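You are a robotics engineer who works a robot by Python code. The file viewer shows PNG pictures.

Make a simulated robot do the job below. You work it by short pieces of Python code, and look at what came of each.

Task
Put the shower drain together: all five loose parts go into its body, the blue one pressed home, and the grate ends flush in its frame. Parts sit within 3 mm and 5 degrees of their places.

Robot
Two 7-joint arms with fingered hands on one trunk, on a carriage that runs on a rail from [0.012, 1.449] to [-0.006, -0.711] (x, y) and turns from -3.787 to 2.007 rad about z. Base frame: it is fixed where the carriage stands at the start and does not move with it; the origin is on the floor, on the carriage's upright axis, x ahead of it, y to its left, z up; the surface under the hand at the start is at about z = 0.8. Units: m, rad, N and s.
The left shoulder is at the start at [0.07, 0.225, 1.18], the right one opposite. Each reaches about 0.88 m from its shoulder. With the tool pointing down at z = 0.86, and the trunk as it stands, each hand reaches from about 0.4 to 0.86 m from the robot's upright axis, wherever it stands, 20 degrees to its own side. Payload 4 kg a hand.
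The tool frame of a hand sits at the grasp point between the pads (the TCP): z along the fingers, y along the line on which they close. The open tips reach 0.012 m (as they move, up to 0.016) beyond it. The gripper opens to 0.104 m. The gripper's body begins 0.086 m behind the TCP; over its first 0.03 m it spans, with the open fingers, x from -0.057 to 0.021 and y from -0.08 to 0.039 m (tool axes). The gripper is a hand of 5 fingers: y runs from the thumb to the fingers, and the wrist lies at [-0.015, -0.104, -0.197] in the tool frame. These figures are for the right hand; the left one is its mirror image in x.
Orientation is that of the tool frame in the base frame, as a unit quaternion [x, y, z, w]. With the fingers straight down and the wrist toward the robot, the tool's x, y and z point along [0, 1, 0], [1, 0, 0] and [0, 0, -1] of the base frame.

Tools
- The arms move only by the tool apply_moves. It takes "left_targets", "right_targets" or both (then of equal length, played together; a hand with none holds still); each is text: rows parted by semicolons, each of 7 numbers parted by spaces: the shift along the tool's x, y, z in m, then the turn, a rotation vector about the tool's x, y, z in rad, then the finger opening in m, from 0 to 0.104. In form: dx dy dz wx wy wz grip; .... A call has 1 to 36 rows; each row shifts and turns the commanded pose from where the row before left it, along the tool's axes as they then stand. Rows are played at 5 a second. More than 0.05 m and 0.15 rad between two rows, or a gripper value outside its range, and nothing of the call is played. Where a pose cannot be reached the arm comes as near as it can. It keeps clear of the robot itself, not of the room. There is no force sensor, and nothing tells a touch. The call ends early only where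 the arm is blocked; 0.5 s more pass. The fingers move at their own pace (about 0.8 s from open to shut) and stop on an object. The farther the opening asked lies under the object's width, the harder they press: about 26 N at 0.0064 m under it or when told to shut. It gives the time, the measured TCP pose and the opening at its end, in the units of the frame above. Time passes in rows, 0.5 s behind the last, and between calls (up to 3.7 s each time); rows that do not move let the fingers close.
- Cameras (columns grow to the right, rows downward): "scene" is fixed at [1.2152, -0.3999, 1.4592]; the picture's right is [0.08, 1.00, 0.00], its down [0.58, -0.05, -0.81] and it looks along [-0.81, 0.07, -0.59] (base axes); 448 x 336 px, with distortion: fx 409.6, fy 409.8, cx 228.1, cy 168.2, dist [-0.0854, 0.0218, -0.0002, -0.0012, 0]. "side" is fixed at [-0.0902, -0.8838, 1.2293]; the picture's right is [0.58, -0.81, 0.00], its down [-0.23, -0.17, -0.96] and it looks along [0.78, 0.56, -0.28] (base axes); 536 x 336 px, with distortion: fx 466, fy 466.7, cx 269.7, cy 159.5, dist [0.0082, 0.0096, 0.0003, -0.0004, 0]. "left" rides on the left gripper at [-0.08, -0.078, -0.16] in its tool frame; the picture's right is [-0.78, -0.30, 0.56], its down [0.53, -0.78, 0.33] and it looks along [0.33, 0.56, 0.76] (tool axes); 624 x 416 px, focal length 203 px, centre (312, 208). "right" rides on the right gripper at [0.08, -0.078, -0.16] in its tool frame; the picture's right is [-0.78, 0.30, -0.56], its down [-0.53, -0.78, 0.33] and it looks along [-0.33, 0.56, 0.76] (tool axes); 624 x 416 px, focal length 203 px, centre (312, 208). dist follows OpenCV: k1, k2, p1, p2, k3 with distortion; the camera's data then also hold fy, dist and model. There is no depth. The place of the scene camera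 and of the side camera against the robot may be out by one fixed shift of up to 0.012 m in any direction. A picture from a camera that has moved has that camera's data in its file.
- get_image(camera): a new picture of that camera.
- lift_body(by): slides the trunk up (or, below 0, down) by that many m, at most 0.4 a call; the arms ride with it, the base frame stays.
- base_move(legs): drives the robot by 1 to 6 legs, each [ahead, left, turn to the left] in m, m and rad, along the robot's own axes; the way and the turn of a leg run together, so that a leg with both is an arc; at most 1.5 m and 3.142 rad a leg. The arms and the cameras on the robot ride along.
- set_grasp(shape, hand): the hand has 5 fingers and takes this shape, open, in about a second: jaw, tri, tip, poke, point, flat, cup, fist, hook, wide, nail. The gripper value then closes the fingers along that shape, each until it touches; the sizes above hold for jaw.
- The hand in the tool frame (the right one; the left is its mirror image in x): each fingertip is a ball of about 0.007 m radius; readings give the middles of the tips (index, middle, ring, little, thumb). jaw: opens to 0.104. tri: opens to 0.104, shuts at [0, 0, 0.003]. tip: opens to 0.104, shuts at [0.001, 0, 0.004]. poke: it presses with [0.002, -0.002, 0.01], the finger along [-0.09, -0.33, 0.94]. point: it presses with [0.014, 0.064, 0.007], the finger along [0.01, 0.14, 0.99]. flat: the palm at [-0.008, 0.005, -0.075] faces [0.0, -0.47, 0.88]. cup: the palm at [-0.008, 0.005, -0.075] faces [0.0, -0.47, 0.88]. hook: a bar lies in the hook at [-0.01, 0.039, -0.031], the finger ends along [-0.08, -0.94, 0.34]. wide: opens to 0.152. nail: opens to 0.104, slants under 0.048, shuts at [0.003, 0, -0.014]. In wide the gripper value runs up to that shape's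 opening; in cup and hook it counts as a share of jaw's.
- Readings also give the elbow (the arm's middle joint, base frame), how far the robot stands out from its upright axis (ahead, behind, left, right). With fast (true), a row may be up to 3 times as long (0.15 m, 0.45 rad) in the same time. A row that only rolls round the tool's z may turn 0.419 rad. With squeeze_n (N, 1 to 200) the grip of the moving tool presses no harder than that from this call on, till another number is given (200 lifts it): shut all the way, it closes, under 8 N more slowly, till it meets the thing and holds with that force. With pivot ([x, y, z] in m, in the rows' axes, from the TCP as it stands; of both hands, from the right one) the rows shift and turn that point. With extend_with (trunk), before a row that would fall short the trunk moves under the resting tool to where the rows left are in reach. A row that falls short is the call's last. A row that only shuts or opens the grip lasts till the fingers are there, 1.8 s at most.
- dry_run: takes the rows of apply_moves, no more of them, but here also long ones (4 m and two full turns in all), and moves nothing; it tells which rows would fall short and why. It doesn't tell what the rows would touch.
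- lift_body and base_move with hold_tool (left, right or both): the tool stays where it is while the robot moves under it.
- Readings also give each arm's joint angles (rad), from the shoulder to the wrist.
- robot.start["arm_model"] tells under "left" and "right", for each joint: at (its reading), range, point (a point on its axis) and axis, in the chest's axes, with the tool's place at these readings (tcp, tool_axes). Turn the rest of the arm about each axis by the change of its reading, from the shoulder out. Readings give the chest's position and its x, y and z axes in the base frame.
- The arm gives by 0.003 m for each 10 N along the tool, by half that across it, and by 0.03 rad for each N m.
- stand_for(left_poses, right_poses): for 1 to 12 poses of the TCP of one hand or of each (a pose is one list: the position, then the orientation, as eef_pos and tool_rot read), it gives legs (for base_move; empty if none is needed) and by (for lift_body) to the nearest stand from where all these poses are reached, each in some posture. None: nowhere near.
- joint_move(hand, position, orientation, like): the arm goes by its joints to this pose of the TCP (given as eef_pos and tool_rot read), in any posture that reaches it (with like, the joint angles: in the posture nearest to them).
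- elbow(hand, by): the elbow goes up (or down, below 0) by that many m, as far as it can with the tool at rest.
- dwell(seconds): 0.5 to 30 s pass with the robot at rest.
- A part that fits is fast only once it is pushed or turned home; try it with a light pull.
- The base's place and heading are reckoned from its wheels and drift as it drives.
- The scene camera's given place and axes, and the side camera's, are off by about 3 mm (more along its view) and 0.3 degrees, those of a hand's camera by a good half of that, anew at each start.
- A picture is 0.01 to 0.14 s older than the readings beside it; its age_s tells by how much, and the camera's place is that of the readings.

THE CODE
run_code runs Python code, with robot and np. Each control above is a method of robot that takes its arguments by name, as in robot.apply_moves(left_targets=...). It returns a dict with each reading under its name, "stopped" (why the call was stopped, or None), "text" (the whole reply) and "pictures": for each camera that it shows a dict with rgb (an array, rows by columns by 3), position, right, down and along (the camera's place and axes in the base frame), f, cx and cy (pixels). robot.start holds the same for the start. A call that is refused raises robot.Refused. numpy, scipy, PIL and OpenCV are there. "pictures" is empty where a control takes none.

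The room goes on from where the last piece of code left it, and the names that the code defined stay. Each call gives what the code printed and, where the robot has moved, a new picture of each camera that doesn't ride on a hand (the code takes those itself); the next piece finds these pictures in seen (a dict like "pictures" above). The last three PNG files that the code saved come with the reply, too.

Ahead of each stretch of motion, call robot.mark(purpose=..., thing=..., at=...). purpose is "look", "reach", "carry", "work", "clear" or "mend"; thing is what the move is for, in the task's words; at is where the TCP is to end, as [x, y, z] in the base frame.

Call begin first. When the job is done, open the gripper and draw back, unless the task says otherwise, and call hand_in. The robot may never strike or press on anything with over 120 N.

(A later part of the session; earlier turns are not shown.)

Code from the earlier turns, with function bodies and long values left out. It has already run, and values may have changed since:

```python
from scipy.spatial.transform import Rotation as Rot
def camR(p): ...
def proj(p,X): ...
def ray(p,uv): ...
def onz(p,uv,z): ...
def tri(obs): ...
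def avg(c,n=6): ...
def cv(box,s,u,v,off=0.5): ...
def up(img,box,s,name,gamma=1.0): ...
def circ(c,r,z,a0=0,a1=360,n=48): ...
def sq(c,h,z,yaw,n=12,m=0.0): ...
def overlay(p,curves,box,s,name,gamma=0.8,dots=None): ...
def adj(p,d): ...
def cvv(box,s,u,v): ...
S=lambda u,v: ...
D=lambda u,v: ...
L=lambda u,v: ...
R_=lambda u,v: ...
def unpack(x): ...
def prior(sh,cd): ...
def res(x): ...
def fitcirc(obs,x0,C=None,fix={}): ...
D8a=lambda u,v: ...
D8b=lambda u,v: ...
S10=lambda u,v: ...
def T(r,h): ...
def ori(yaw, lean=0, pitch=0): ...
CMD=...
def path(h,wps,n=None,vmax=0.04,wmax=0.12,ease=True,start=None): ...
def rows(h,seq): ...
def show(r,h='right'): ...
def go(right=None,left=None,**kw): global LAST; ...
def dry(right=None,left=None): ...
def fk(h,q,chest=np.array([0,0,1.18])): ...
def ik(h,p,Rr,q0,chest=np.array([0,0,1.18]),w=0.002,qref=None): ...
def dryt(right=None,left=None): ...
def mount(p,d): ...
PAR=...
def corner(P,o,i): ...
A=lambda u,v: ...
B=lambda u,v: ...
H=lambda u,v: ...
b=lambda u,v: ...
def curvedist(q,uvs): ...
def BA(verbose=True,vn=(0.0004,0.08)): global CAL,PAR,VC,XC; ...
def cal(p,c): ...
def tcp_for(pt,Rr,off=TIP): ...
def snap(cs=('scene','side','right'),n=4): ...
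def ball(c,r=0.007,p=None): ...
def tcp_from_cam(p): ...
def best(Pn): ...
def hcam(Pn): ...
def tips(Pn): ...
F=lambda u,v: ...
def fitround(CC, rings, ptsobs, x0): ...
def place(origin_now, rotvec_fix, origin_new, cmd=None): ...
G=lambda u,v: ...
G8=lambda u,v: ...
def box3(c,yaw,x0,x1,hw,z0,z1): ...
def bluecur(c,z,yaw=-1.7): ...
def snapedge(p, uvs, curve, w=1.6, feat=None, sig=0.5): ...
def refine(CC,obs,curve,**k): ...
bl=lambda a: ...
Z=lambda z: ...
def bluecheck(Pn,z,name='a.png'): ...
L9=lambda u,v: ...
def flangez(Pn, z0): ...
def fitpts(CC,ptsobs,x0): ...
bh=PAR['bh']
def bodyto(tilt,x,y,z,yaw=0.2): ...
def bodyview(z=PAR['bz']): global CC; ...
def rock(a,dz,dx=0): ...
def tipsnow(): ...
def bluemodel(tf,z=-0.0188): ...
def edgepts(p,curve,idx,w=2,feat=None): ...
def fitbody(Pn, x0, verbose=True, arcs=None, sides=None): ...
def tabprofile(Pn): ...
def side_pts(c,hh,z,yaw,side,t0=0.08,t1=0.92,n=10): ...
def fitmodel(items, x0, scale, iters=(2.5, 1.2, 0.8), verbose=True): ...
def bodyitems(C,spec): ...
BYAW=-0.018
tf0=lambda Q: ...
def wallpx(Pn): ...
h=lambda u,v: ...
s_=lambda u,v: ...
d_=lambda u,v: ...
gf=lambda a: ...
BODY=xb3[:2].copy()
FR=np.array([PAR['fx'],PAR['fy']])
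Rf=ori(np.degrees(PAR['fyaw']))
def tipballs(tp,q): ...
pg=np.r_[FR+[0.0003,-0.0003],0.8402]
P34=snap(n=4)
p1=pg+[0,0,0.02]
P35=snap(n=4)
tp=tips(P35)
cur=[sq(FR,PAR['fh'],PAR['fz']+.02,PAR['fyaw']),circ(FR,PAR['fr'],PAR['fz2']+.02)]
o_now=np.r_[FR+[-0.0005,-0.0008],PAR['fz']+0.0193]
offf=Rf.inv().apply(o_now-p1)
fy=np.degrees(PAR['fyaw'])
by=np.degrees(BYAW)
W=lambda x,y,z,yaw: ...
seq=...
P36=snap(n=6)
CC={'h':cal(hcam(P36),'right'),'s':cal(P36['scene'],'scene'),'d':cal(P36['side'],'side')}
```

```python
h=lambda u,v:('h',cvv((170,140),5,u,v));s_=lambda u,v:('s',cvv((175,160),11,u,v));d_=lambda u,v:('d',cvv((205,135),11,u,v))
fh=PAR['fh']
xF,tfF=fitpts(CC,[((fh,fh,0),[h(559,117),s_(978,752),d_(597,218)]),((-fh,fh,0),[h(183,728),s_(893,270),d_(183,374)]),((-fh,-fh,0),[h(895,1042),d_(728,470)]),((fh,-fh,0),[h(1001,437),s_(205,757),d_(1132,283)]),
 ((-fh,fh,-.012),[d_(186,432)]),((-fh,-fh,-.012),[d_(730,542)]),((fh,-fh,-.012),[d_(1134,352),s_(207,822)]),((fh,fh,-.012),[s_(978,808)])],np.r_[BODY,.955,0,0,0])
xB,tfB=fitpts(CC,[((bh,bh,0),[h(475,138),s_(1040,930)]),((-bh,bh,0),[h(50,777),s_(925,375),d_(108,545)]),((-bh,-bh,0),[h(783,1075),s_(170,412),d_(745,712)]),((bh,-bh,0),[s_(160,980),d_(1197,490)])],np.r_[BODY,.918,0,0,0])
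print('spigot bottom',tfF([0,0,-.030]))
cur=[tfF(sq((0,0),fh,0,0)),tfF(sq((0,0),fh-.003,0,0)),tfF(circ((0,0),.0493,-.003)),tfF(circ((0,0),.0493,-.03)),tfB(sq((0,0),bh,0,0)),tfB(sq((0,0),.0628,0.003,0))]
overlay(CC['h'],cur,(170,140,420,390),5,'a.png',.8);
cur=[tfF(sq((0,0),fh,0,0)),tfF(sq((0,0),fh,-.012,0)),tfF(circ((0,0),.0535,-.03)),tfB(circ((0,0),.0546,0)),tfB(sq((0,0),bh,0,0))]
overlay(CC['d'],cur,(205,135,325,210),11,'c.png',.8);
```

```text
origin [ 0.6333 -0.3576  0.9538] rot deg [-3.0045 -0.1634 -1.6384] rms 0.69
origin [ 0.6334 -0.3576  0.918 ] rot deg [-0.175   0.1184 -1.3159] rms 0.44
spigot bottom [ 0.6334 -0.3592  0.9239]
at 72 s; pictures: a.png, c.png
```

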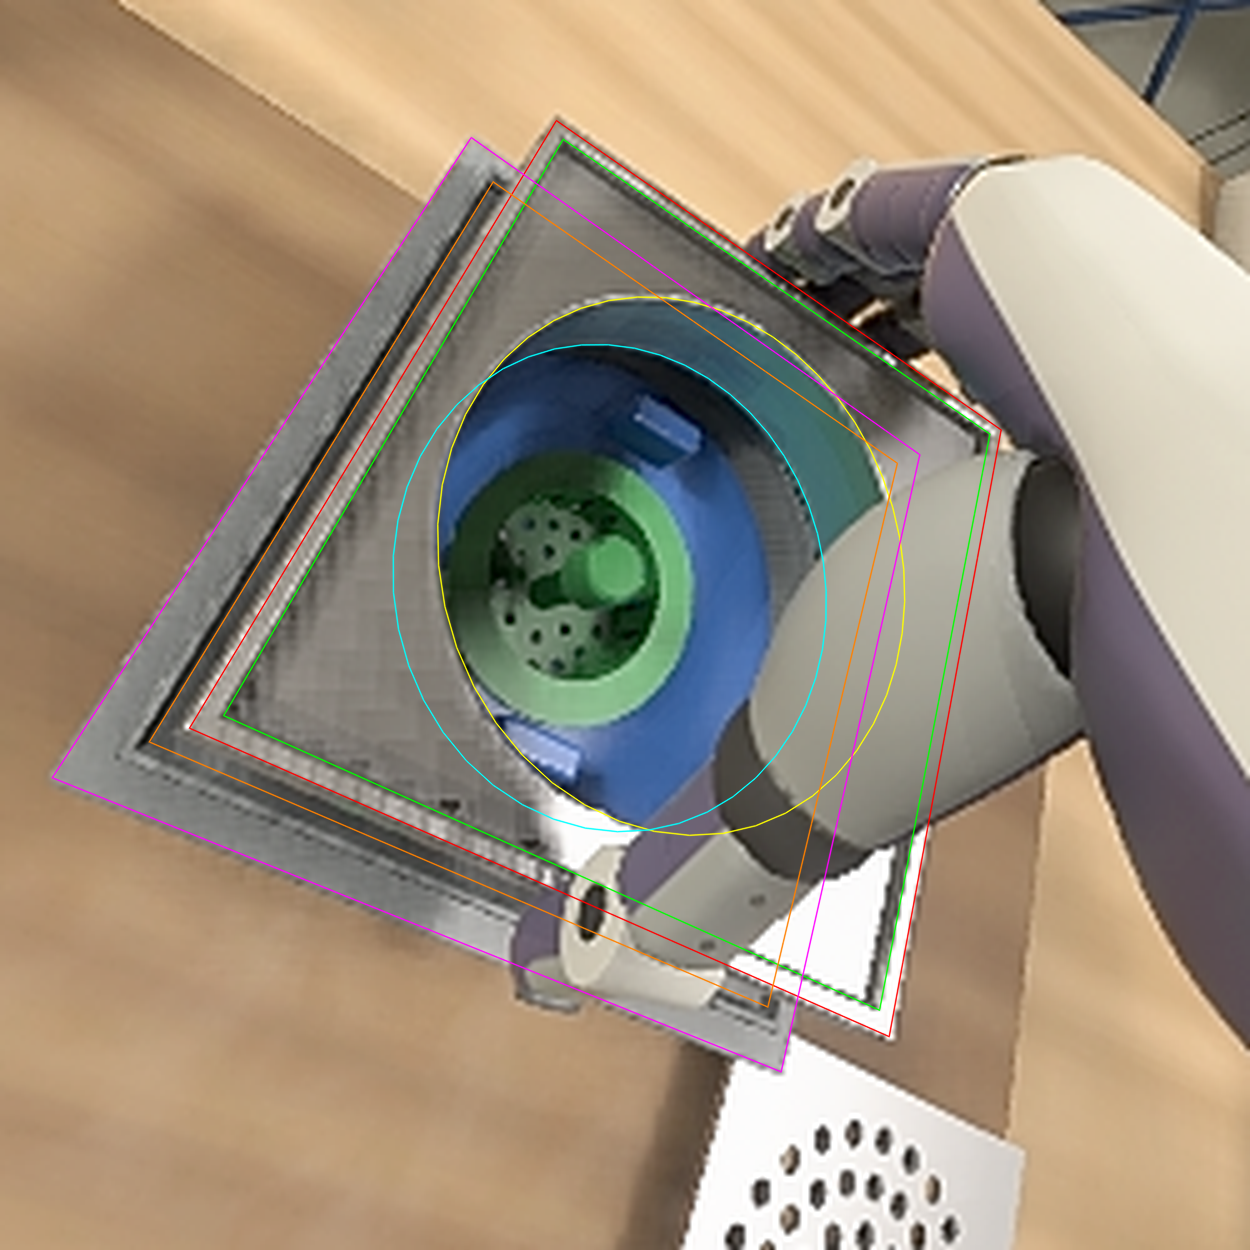

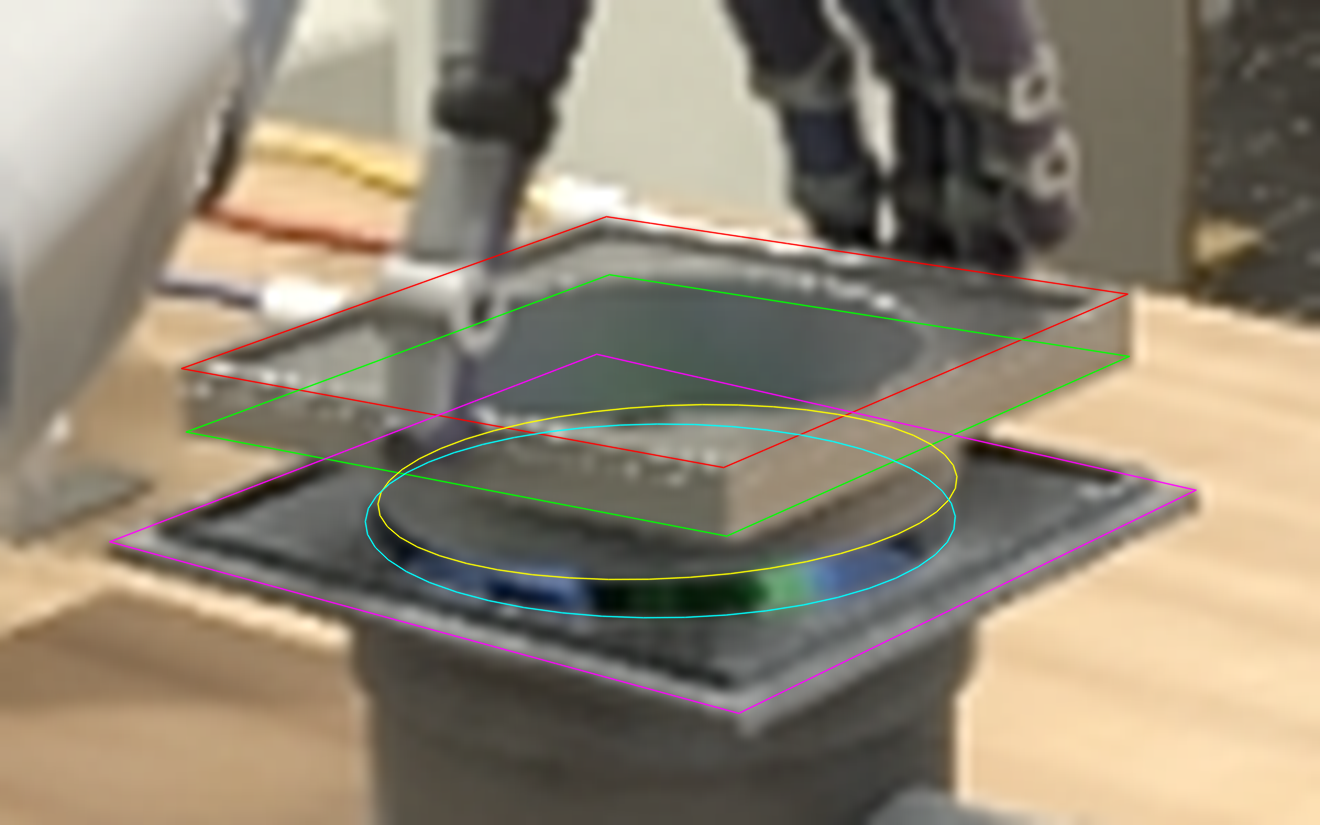

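```python
fix=(Rot.from_rotvec([0,0,xB[5]])*Rot.from_rotvec(xF[3:]).inv()).as_rotvec()
tgt=xB[:2]+[0.0001,0];cmd36=list(CMD['right'])
FZ=lambda z,k=1:(*place(xF[:3],fix*k,np.r_[tgt,z],cmd36),0)
seq=[FZ(0.9535,.6),FZ(0.952),FZ(0.949),FZ(0.945),FZ(0.940),FZ(0.936),FZ(0.934)]
r=go(right=seq)
P37=snap(n=5)
CC={'h':cal(hcam(P37),'right'),'s':cal(P37['scene'],'scene'),'d':cal(P37['side'],'side')}
BYAW=-0.021
cur=[sq(BODY,fh,.934,BYAW),sq(BODY,fh,.922,BYAW),sq(BODY,bh,PAR['bz'],BYAW)]
overlay(CC['h'],cur,(170,140,420,390),5,'a.png',.8);
overlay(CC['s'],cur,(175,165,285,265),10,'b.png',.8);
overlay(CC['d'],cur,(205,140,325,215),11,'c.png',.8);
```

```text
t 73.9 stopped None right [ 0.6356 -0.3569  0.9291] meas-cmd mm [ 0.7  0.4 -0.8] rot deg [-0.33 -0.23 -0.11] grip 0.116
 tips [[0.006, 0.0655, -0.0008], [-0.0114, 0.0648, 0.001], [-0.0272, 0.0638, -0.0013], [-0.0426, 0.0589, -0.0201], [0.001, -0.0691, -0.0027]] elbow [0.2412, -0.486, 1.047] chest [0.0004, 0.0, 1.1791] q [0.826, 0.92, -0.642, 1.602, 0.908, -1.244, 0.45]
at 74 s; pictures: scene, side, a.png, b.png, c.png
```

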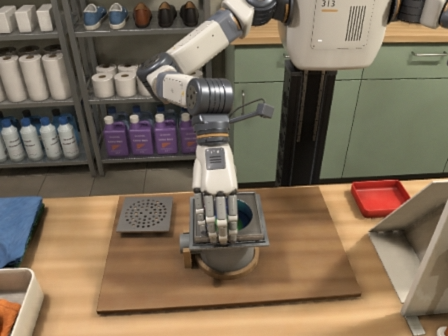

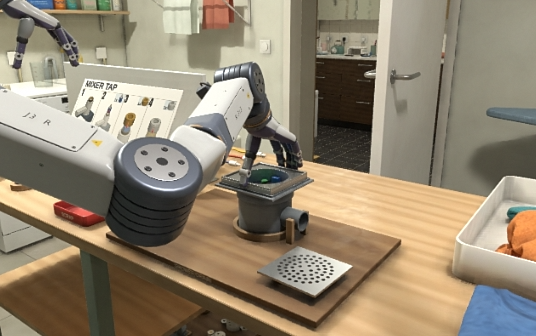

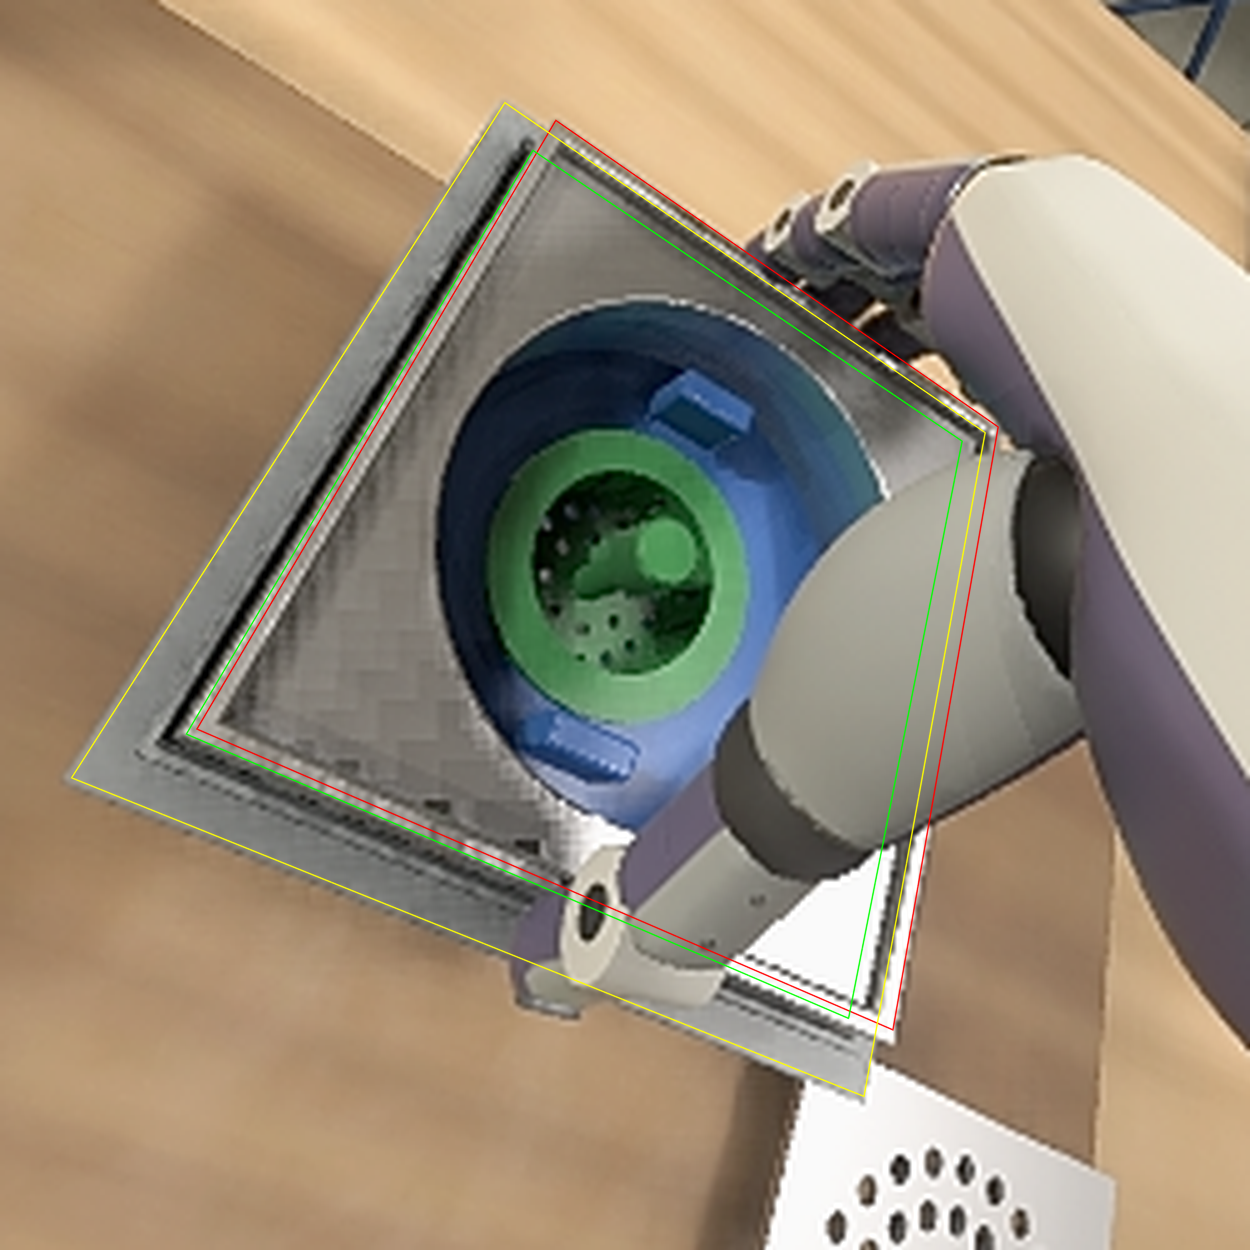

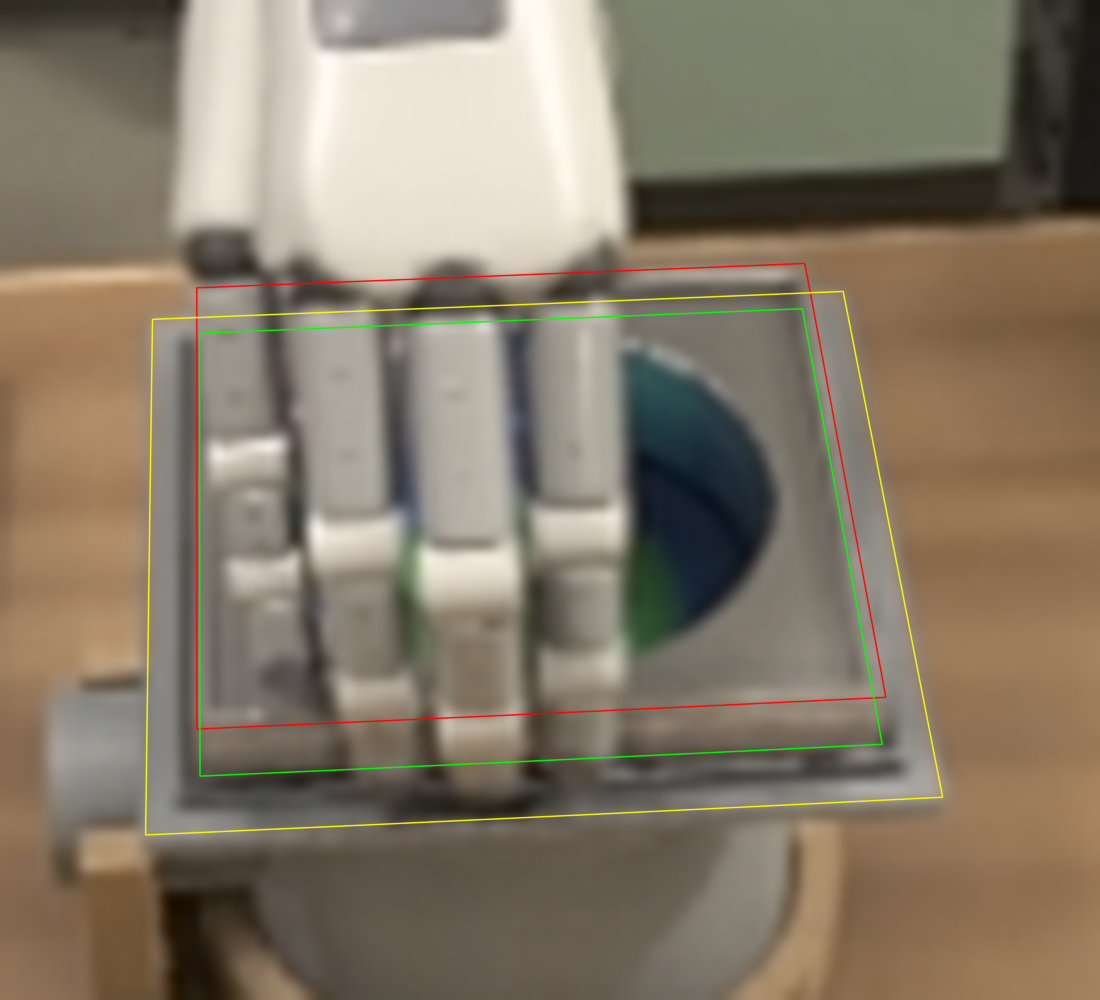

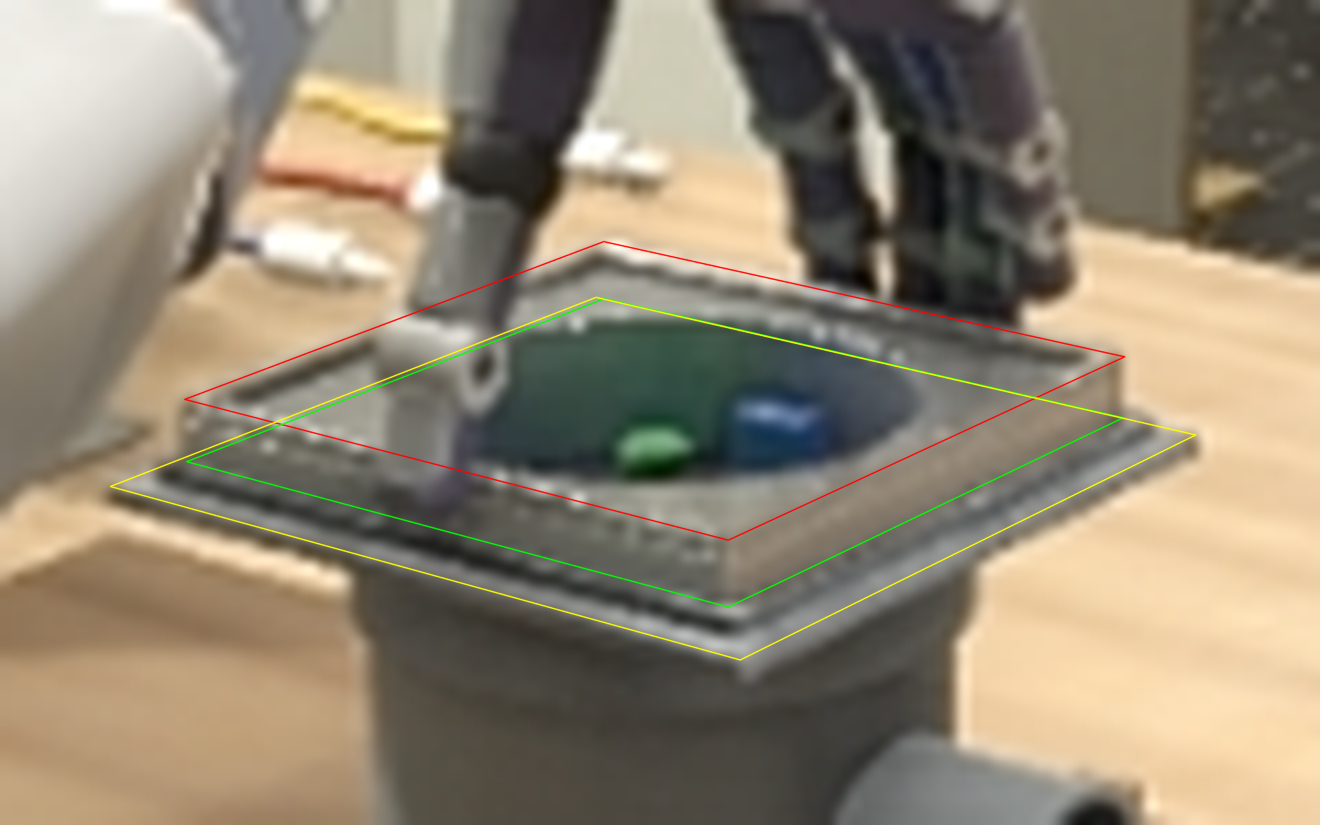

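```python
p,Rr,_=FZ(0.9315)
seq=[FZ(0.9325),(p,Rr,0),(p,Rr,0)]
r=go(right=seq)
robot.mark(purpose='clear',thing='frame',at=(p+[0,0,0.035]).tolist())
seq=[(p,Rr,0.14)]+[(p+[0,0,dz],Rr,0.14) for dz in (0.004,0.016,0.03)]
r=go(right=seq)
P38=snap(n=6)
CC={'h':cal(hcam(P38),'right'),'s':cal(P38['scene'],'scene'),'d':cal(P38['side'],'side')}
cur=[sq(BODY,fh,.930,BYAW),sq(BODY,bh,PAR['bz'],BYAW)]
up(CC['h']['rgb'],(170,140,420,390),5,'a.png',.8);
overlay(CC['s'],cur,(175,165,285,265),9,'b.png',.8);
overlay(CC['d'],cur,(205,140,325,215),11,'c.png',.8);
```

```text
t 74.6 stopped None right [ 0.6347 -0.3554  0.9293] meas-cmd mm [-0.2  1.9  1.9] rot deg [ 0.23 -0.32 -0.11] grip 0.116
 tips [[0.006, 0.0655, -0.0008], [-0.0114, 0.0648, 0.001], [-0.0272, 0.0638, -0.0013], [-0.0426, 0.0589, -0.0201], [0.001, -0.0691, -0.0027]] elbow [0.2409, -0.4898, 1.0453] chest [-0.0003, 0.0001, 1.179] q [0.82, 0.92, -0.637, 1.6, 0.913, -1.237, 0.449]
t 76.5 stopped None right [ 0.6347 -0.3568  0.9562] meas-cmd mm [-0.2  0.5 -1.2] rot deg [ 0.16  0.09 -0.02] grip 0.1415
 tips [[0.0058, 0.0759, -0.0086], [-0.0115, 0.0771, -0.0083], [-0.0274, 0.0781, -0.012], [-0.0443, 0.0737, -0.0321], [0.0008, -0.0781, -0.0098]] elbow [0.2438, -0.4902, 1.0546] chest [-0.0001, -0.0, 1.179] q [0.873, 0.922, -0.625, 1.607, 0.941, -1.307, 0.443]
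at 77 s; pictures: scene, side, a.png, b.png, c.png
```

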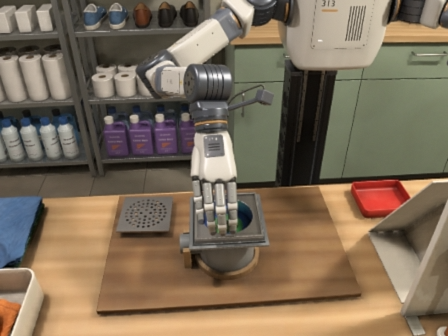

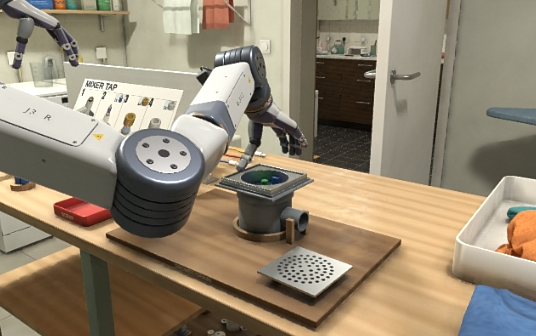

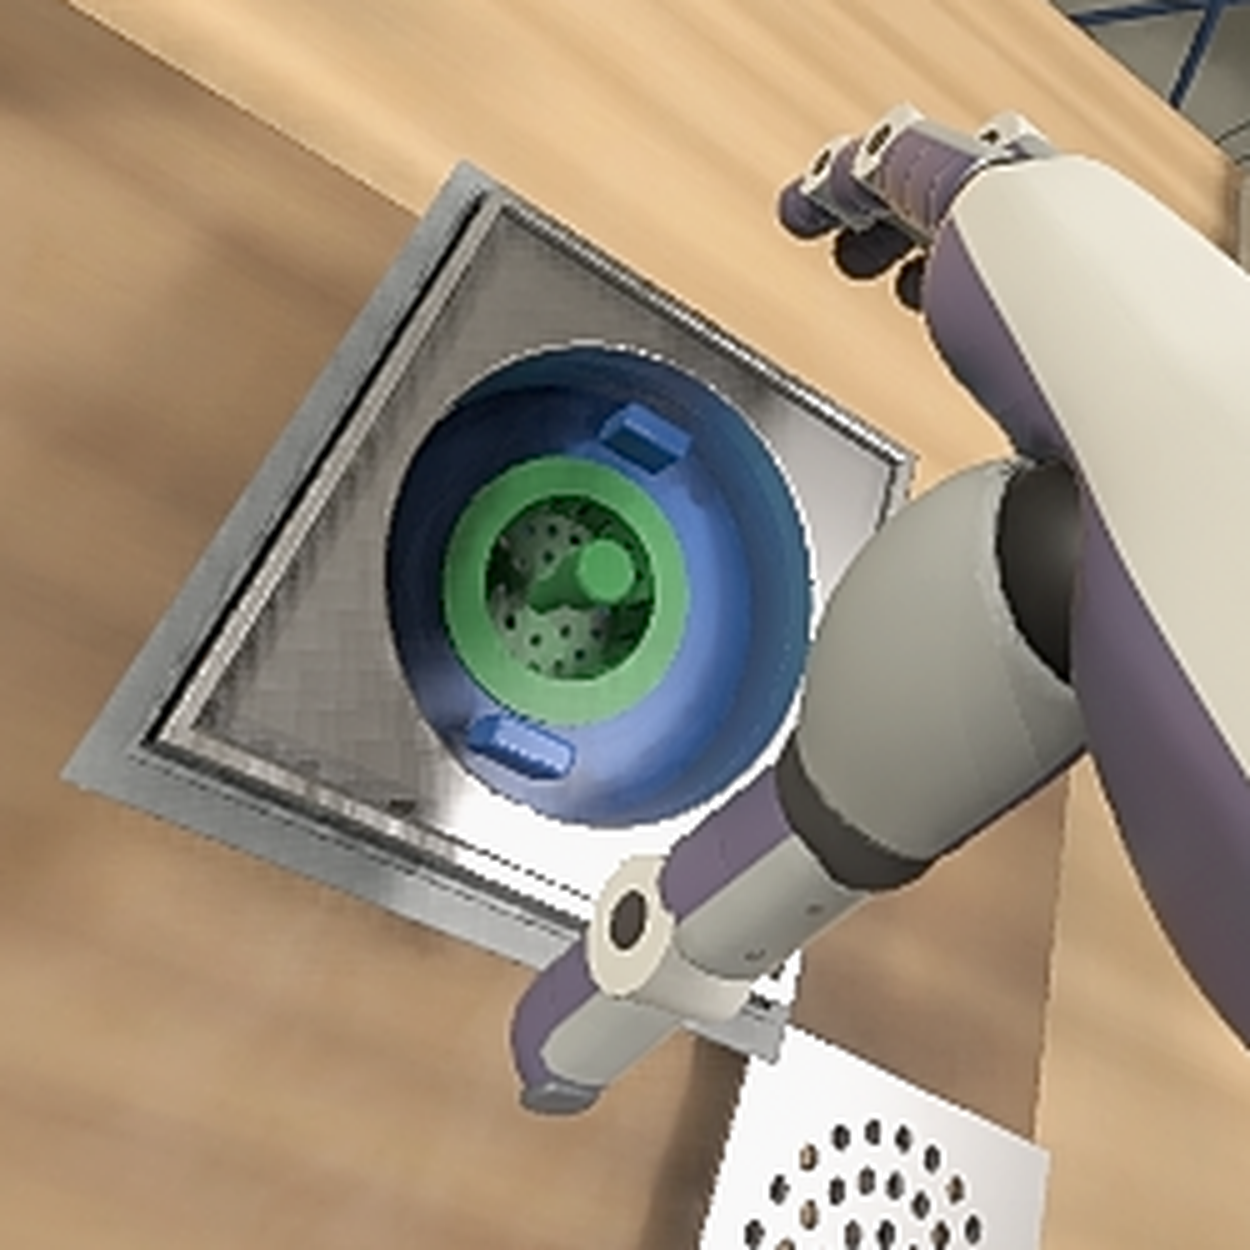

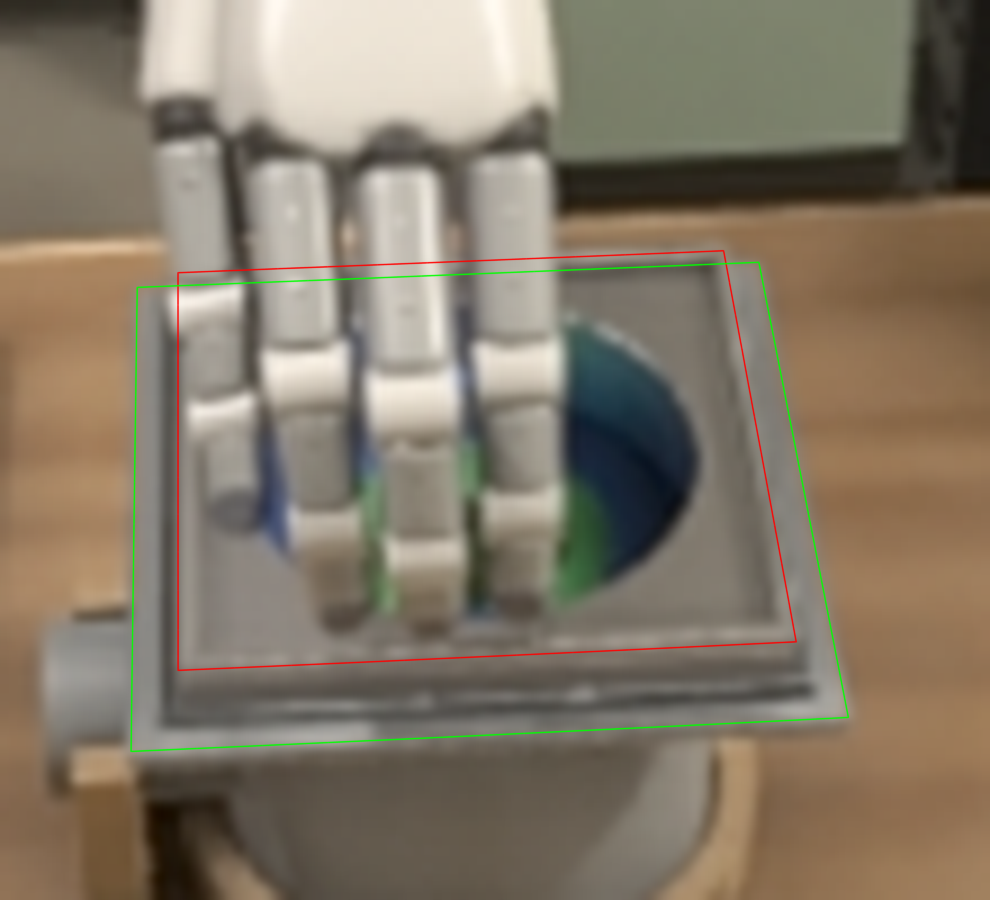

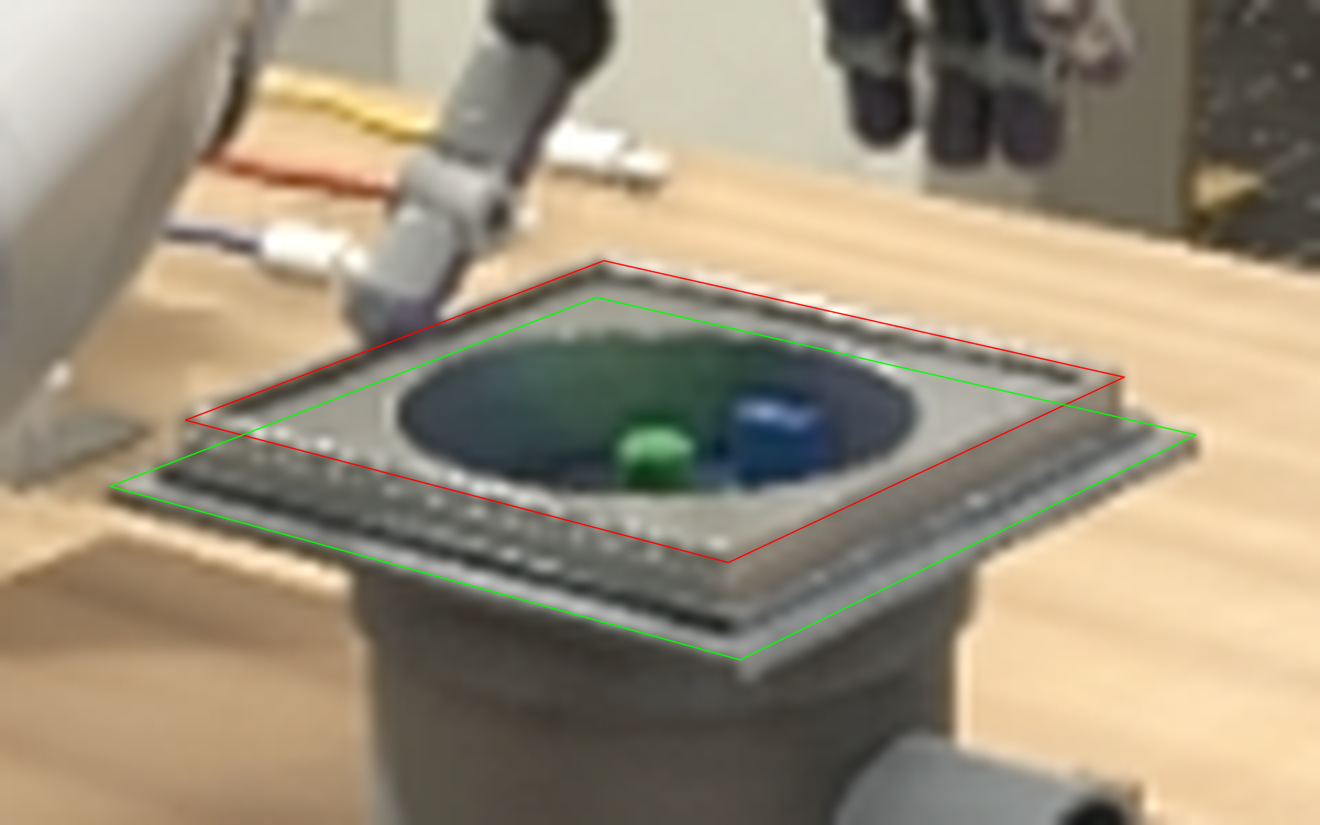

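```python
h=lambda u,v:('h',cvv((170,140),5,u,v))
def frameitems(C,spec,zt=0.930):
    it=[]
    for v,kind,a,b in spec:
        if kind=='hole':fn=lambda x,a=a,b=b:(circ(x[:2],.0493,x[3]-.003,a,b,n=max(4,int(abs(b-a)/8))),circ(x[:2],.0493,x[3]-.003,n=361))
        else:fn=lambda x,k=kind,a=a,b=b:(side_pts(x[:2],fh,x[3],x[2],k,a,b),side_pts(x[:2],fh,x[3],x[2],k,0,1,60))
        it.append((C[v],fn,None))
    return it
xf1,E=fitmodel(frameitems(CC,[('h','hole',-110,190),('d','hole',0,360),('s','hole',40,140)]),[*BODY,BYAW,.93],[.001,.001,.01,.001],iters=(1.5,1))
xF,tfF=fitpts(CC,[((fh,fh,0),[h(496,190)]),((-fh,fh,0),[h(157,737),('d',cvv((205,140),11,183,421))]),((fh,-fh,0),[h(915,455),('d',cvv((205,140),11,1121,378))]),((-fh,-fh,0),[('d',cvv((205,140),11,727,561))])],np.r_[BODY,.93,0,0,0])
GR=np.array([PAR['gx'],PAR['gy']]);gy=np.degrees(PAR['gyaw']);Rq=ori(gy)
robot.mark(purpose='reach',thing='grate',at=[GR[0],GR[1],0.834])
p,Rr,g=CMD['right']
seq=path('right',[(np.array([0.60,-0.43,0.962]),ori(-2,-1),0.138),(np.r_[GR+[0.012,0.012],0.92],Rq,0.135),(np.r_[GR,0.856],Rq,0.135)],vmax=0.032)
print(len(seq),dryt(right=seq)['text'][:100])
r=go(right=seq)
P39=snap(n=5)
CC={'h':cal(hcam(P39),'right'),'s':cal(P39['scene'],'scene'),'d':cal(P39['side'],'side')}
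tp=tips(P39);print(tp)
cur=[sq(GR,PAR['gh'],PAR['gz'],PAR['gyaw'])]
overlay(CC['h'],cur+tipballs(tp,CC['h']),(170,150,420,400),5,'a.png',.8);
overlay(CC['s'],cur+tipballs(tp,CC['s']),(100,160,200,250),10,'b.png',.7);
overlay(CC['d'],cur+tipballs(tp,CC['d']),(245,200,370,310),10,'c.png',.6);
```

```text
fit [ 0.6326 -0.357   0.0015  0.9303] median px 0.29 outl 18 / 94
origin [ 0.633  -0.3566  0.9304] rot deg [-0.605  -0.385  -1.2105] rms 0.53
11 every row is in reach
right fingertips at the last pose, as now bent (base frame): [[0.587, -0.53, 0
t 79.2 stopped None right [ 0.5111 -0.5319  0.8552] meas-cmd mm [ 0.3  0.1 -0.8] rot deg [-0.16  0.    0.17] grip 0.1358
 tips [[0.006, 0.0742, -0.0084], [-0.0112, 0.075, -0.0073], [-0.0271, 0.0758, -0.0091], [-0.044, 0.0716, -0.0314], [-0.0008, -0.0737, -0.0074]] elbow [0.1002, -0.5651, 1.1452] chest [0.0, -0.0002, 1.1791] q [0.297, 1.475, -0.585, 1.648, 1.26, -0.665, 0.305]
[[ 0.5857 -0.5306  0.8641]
 [ 0.5855 -0.5478  0.863 ]
 [ 0.5854 -0.5637  0.8649]
 [ 0.5802 -0.5803  0.8872]
 [ 0.4376 -0.5289  0.863 ]]
at 79 s; pictures: scene, side, a.png, b.png, c.png
```

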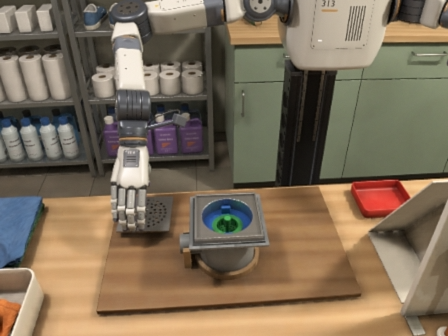

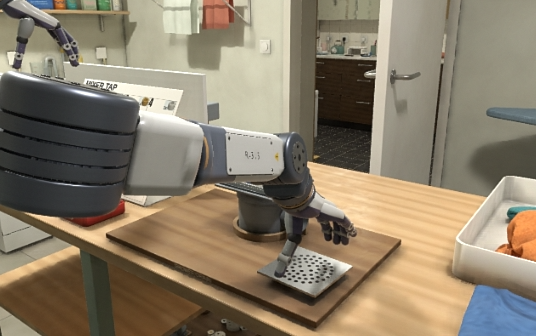

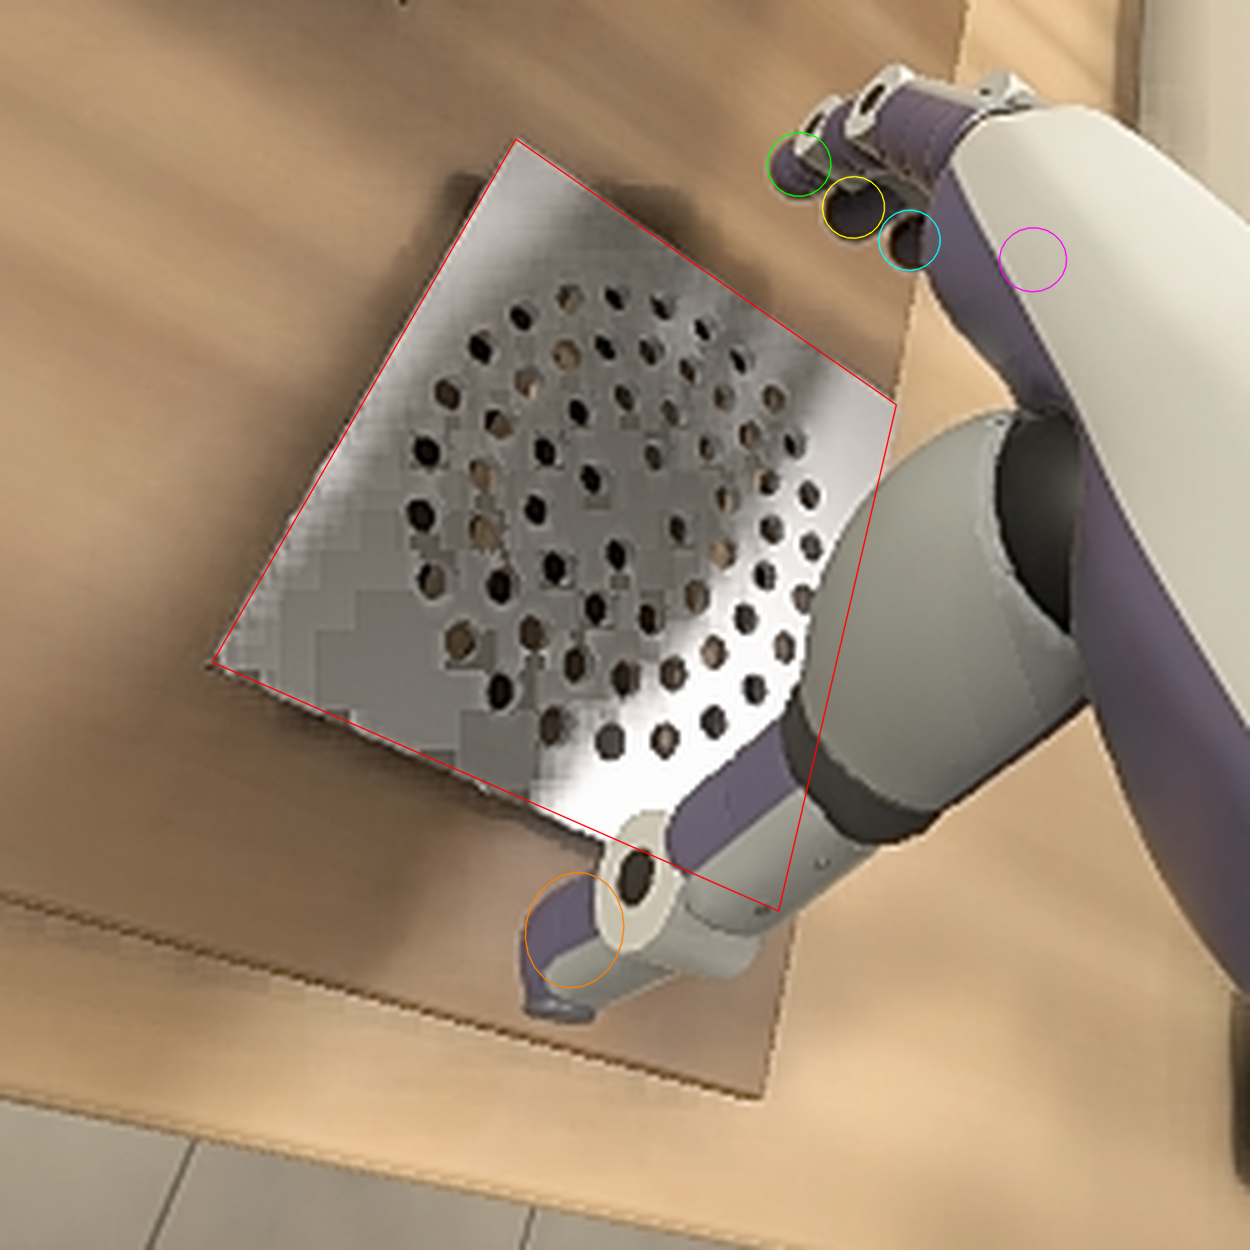

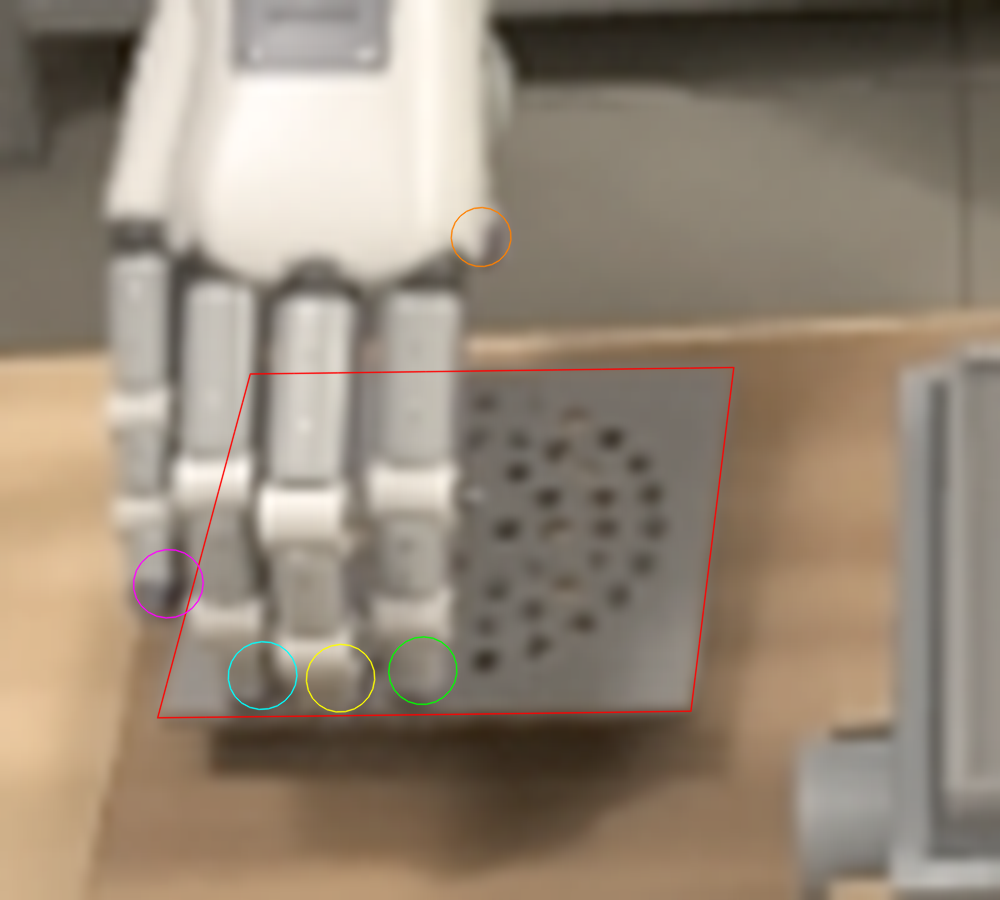

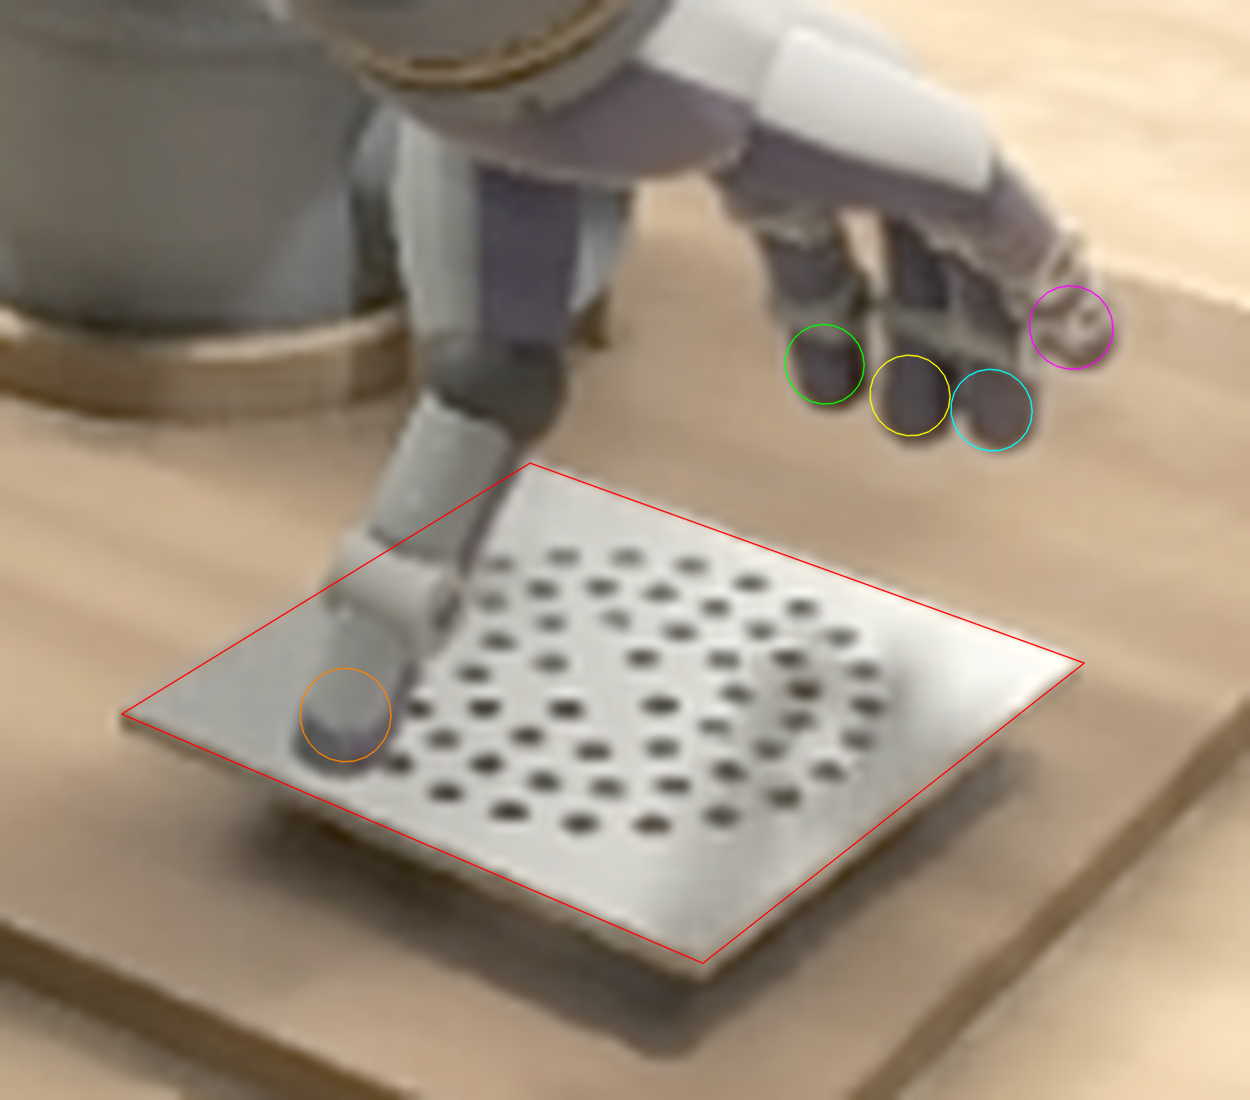

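```python
pg=np.r_[GR+[0.0003,0.0003],0.8338]
seq=path('right',[(pg,Rq,0.135)],n=3)+[(pg,Rq,0.0)]
r=go(right=seq,squeeze_n=14)
P40=snap(n=4)
CC={'h':cal(hcam(P40),'right'),'s':cal(P40['scene'],'scene'),'d':cal(P40['side'],'side')}
tp=tips(P40);print(tp)
overlay(CC['h'],cur+tipballs(tp,CC['h']),(170,150,420,400),4,'a.png',.8);
overlay(CC['s'],cur,(100,160,200,250),9,'b.png',.7);
overlay(CC['d'],cur,(245,210,370,310),10,'c.png',.6);
```

```text
t 82.0 stopped None right [ 0.5098 -0.5327  0.8343] meas-cmd mm [-1.3 -1.   0.5] rot deg [-0.08  0.08  0.17] grip 0.1092
 tips [[0.0061, 0.0631, 0.001], [-0.0117, 0.0623, 0.0026], [-0.0282, 0.0622, -0.0004], [-0.0412, 0.0529, -0.0171], [0.0006, -0.0617, -0.0003]] elbow [0.1007, -0.562, 1.1284] chest [-0.0007, 0.0002, 1.1791] q [0.281, 1.44, -0.599, 1.618, 1.236, -0.639, 0.297]
[[ 0.5737 -0.5301  0.8329]
 [ 0.5719 -0.5479  0.8313]
 [ 0.5708 -0.5643  0.8343]
 [ 0.5608 -0.5768  0.8511]
 [ 0.4488 -0.5285  0.8344]]
at 82 s; pictures: scene, side, a.png, b.png, c.png
```

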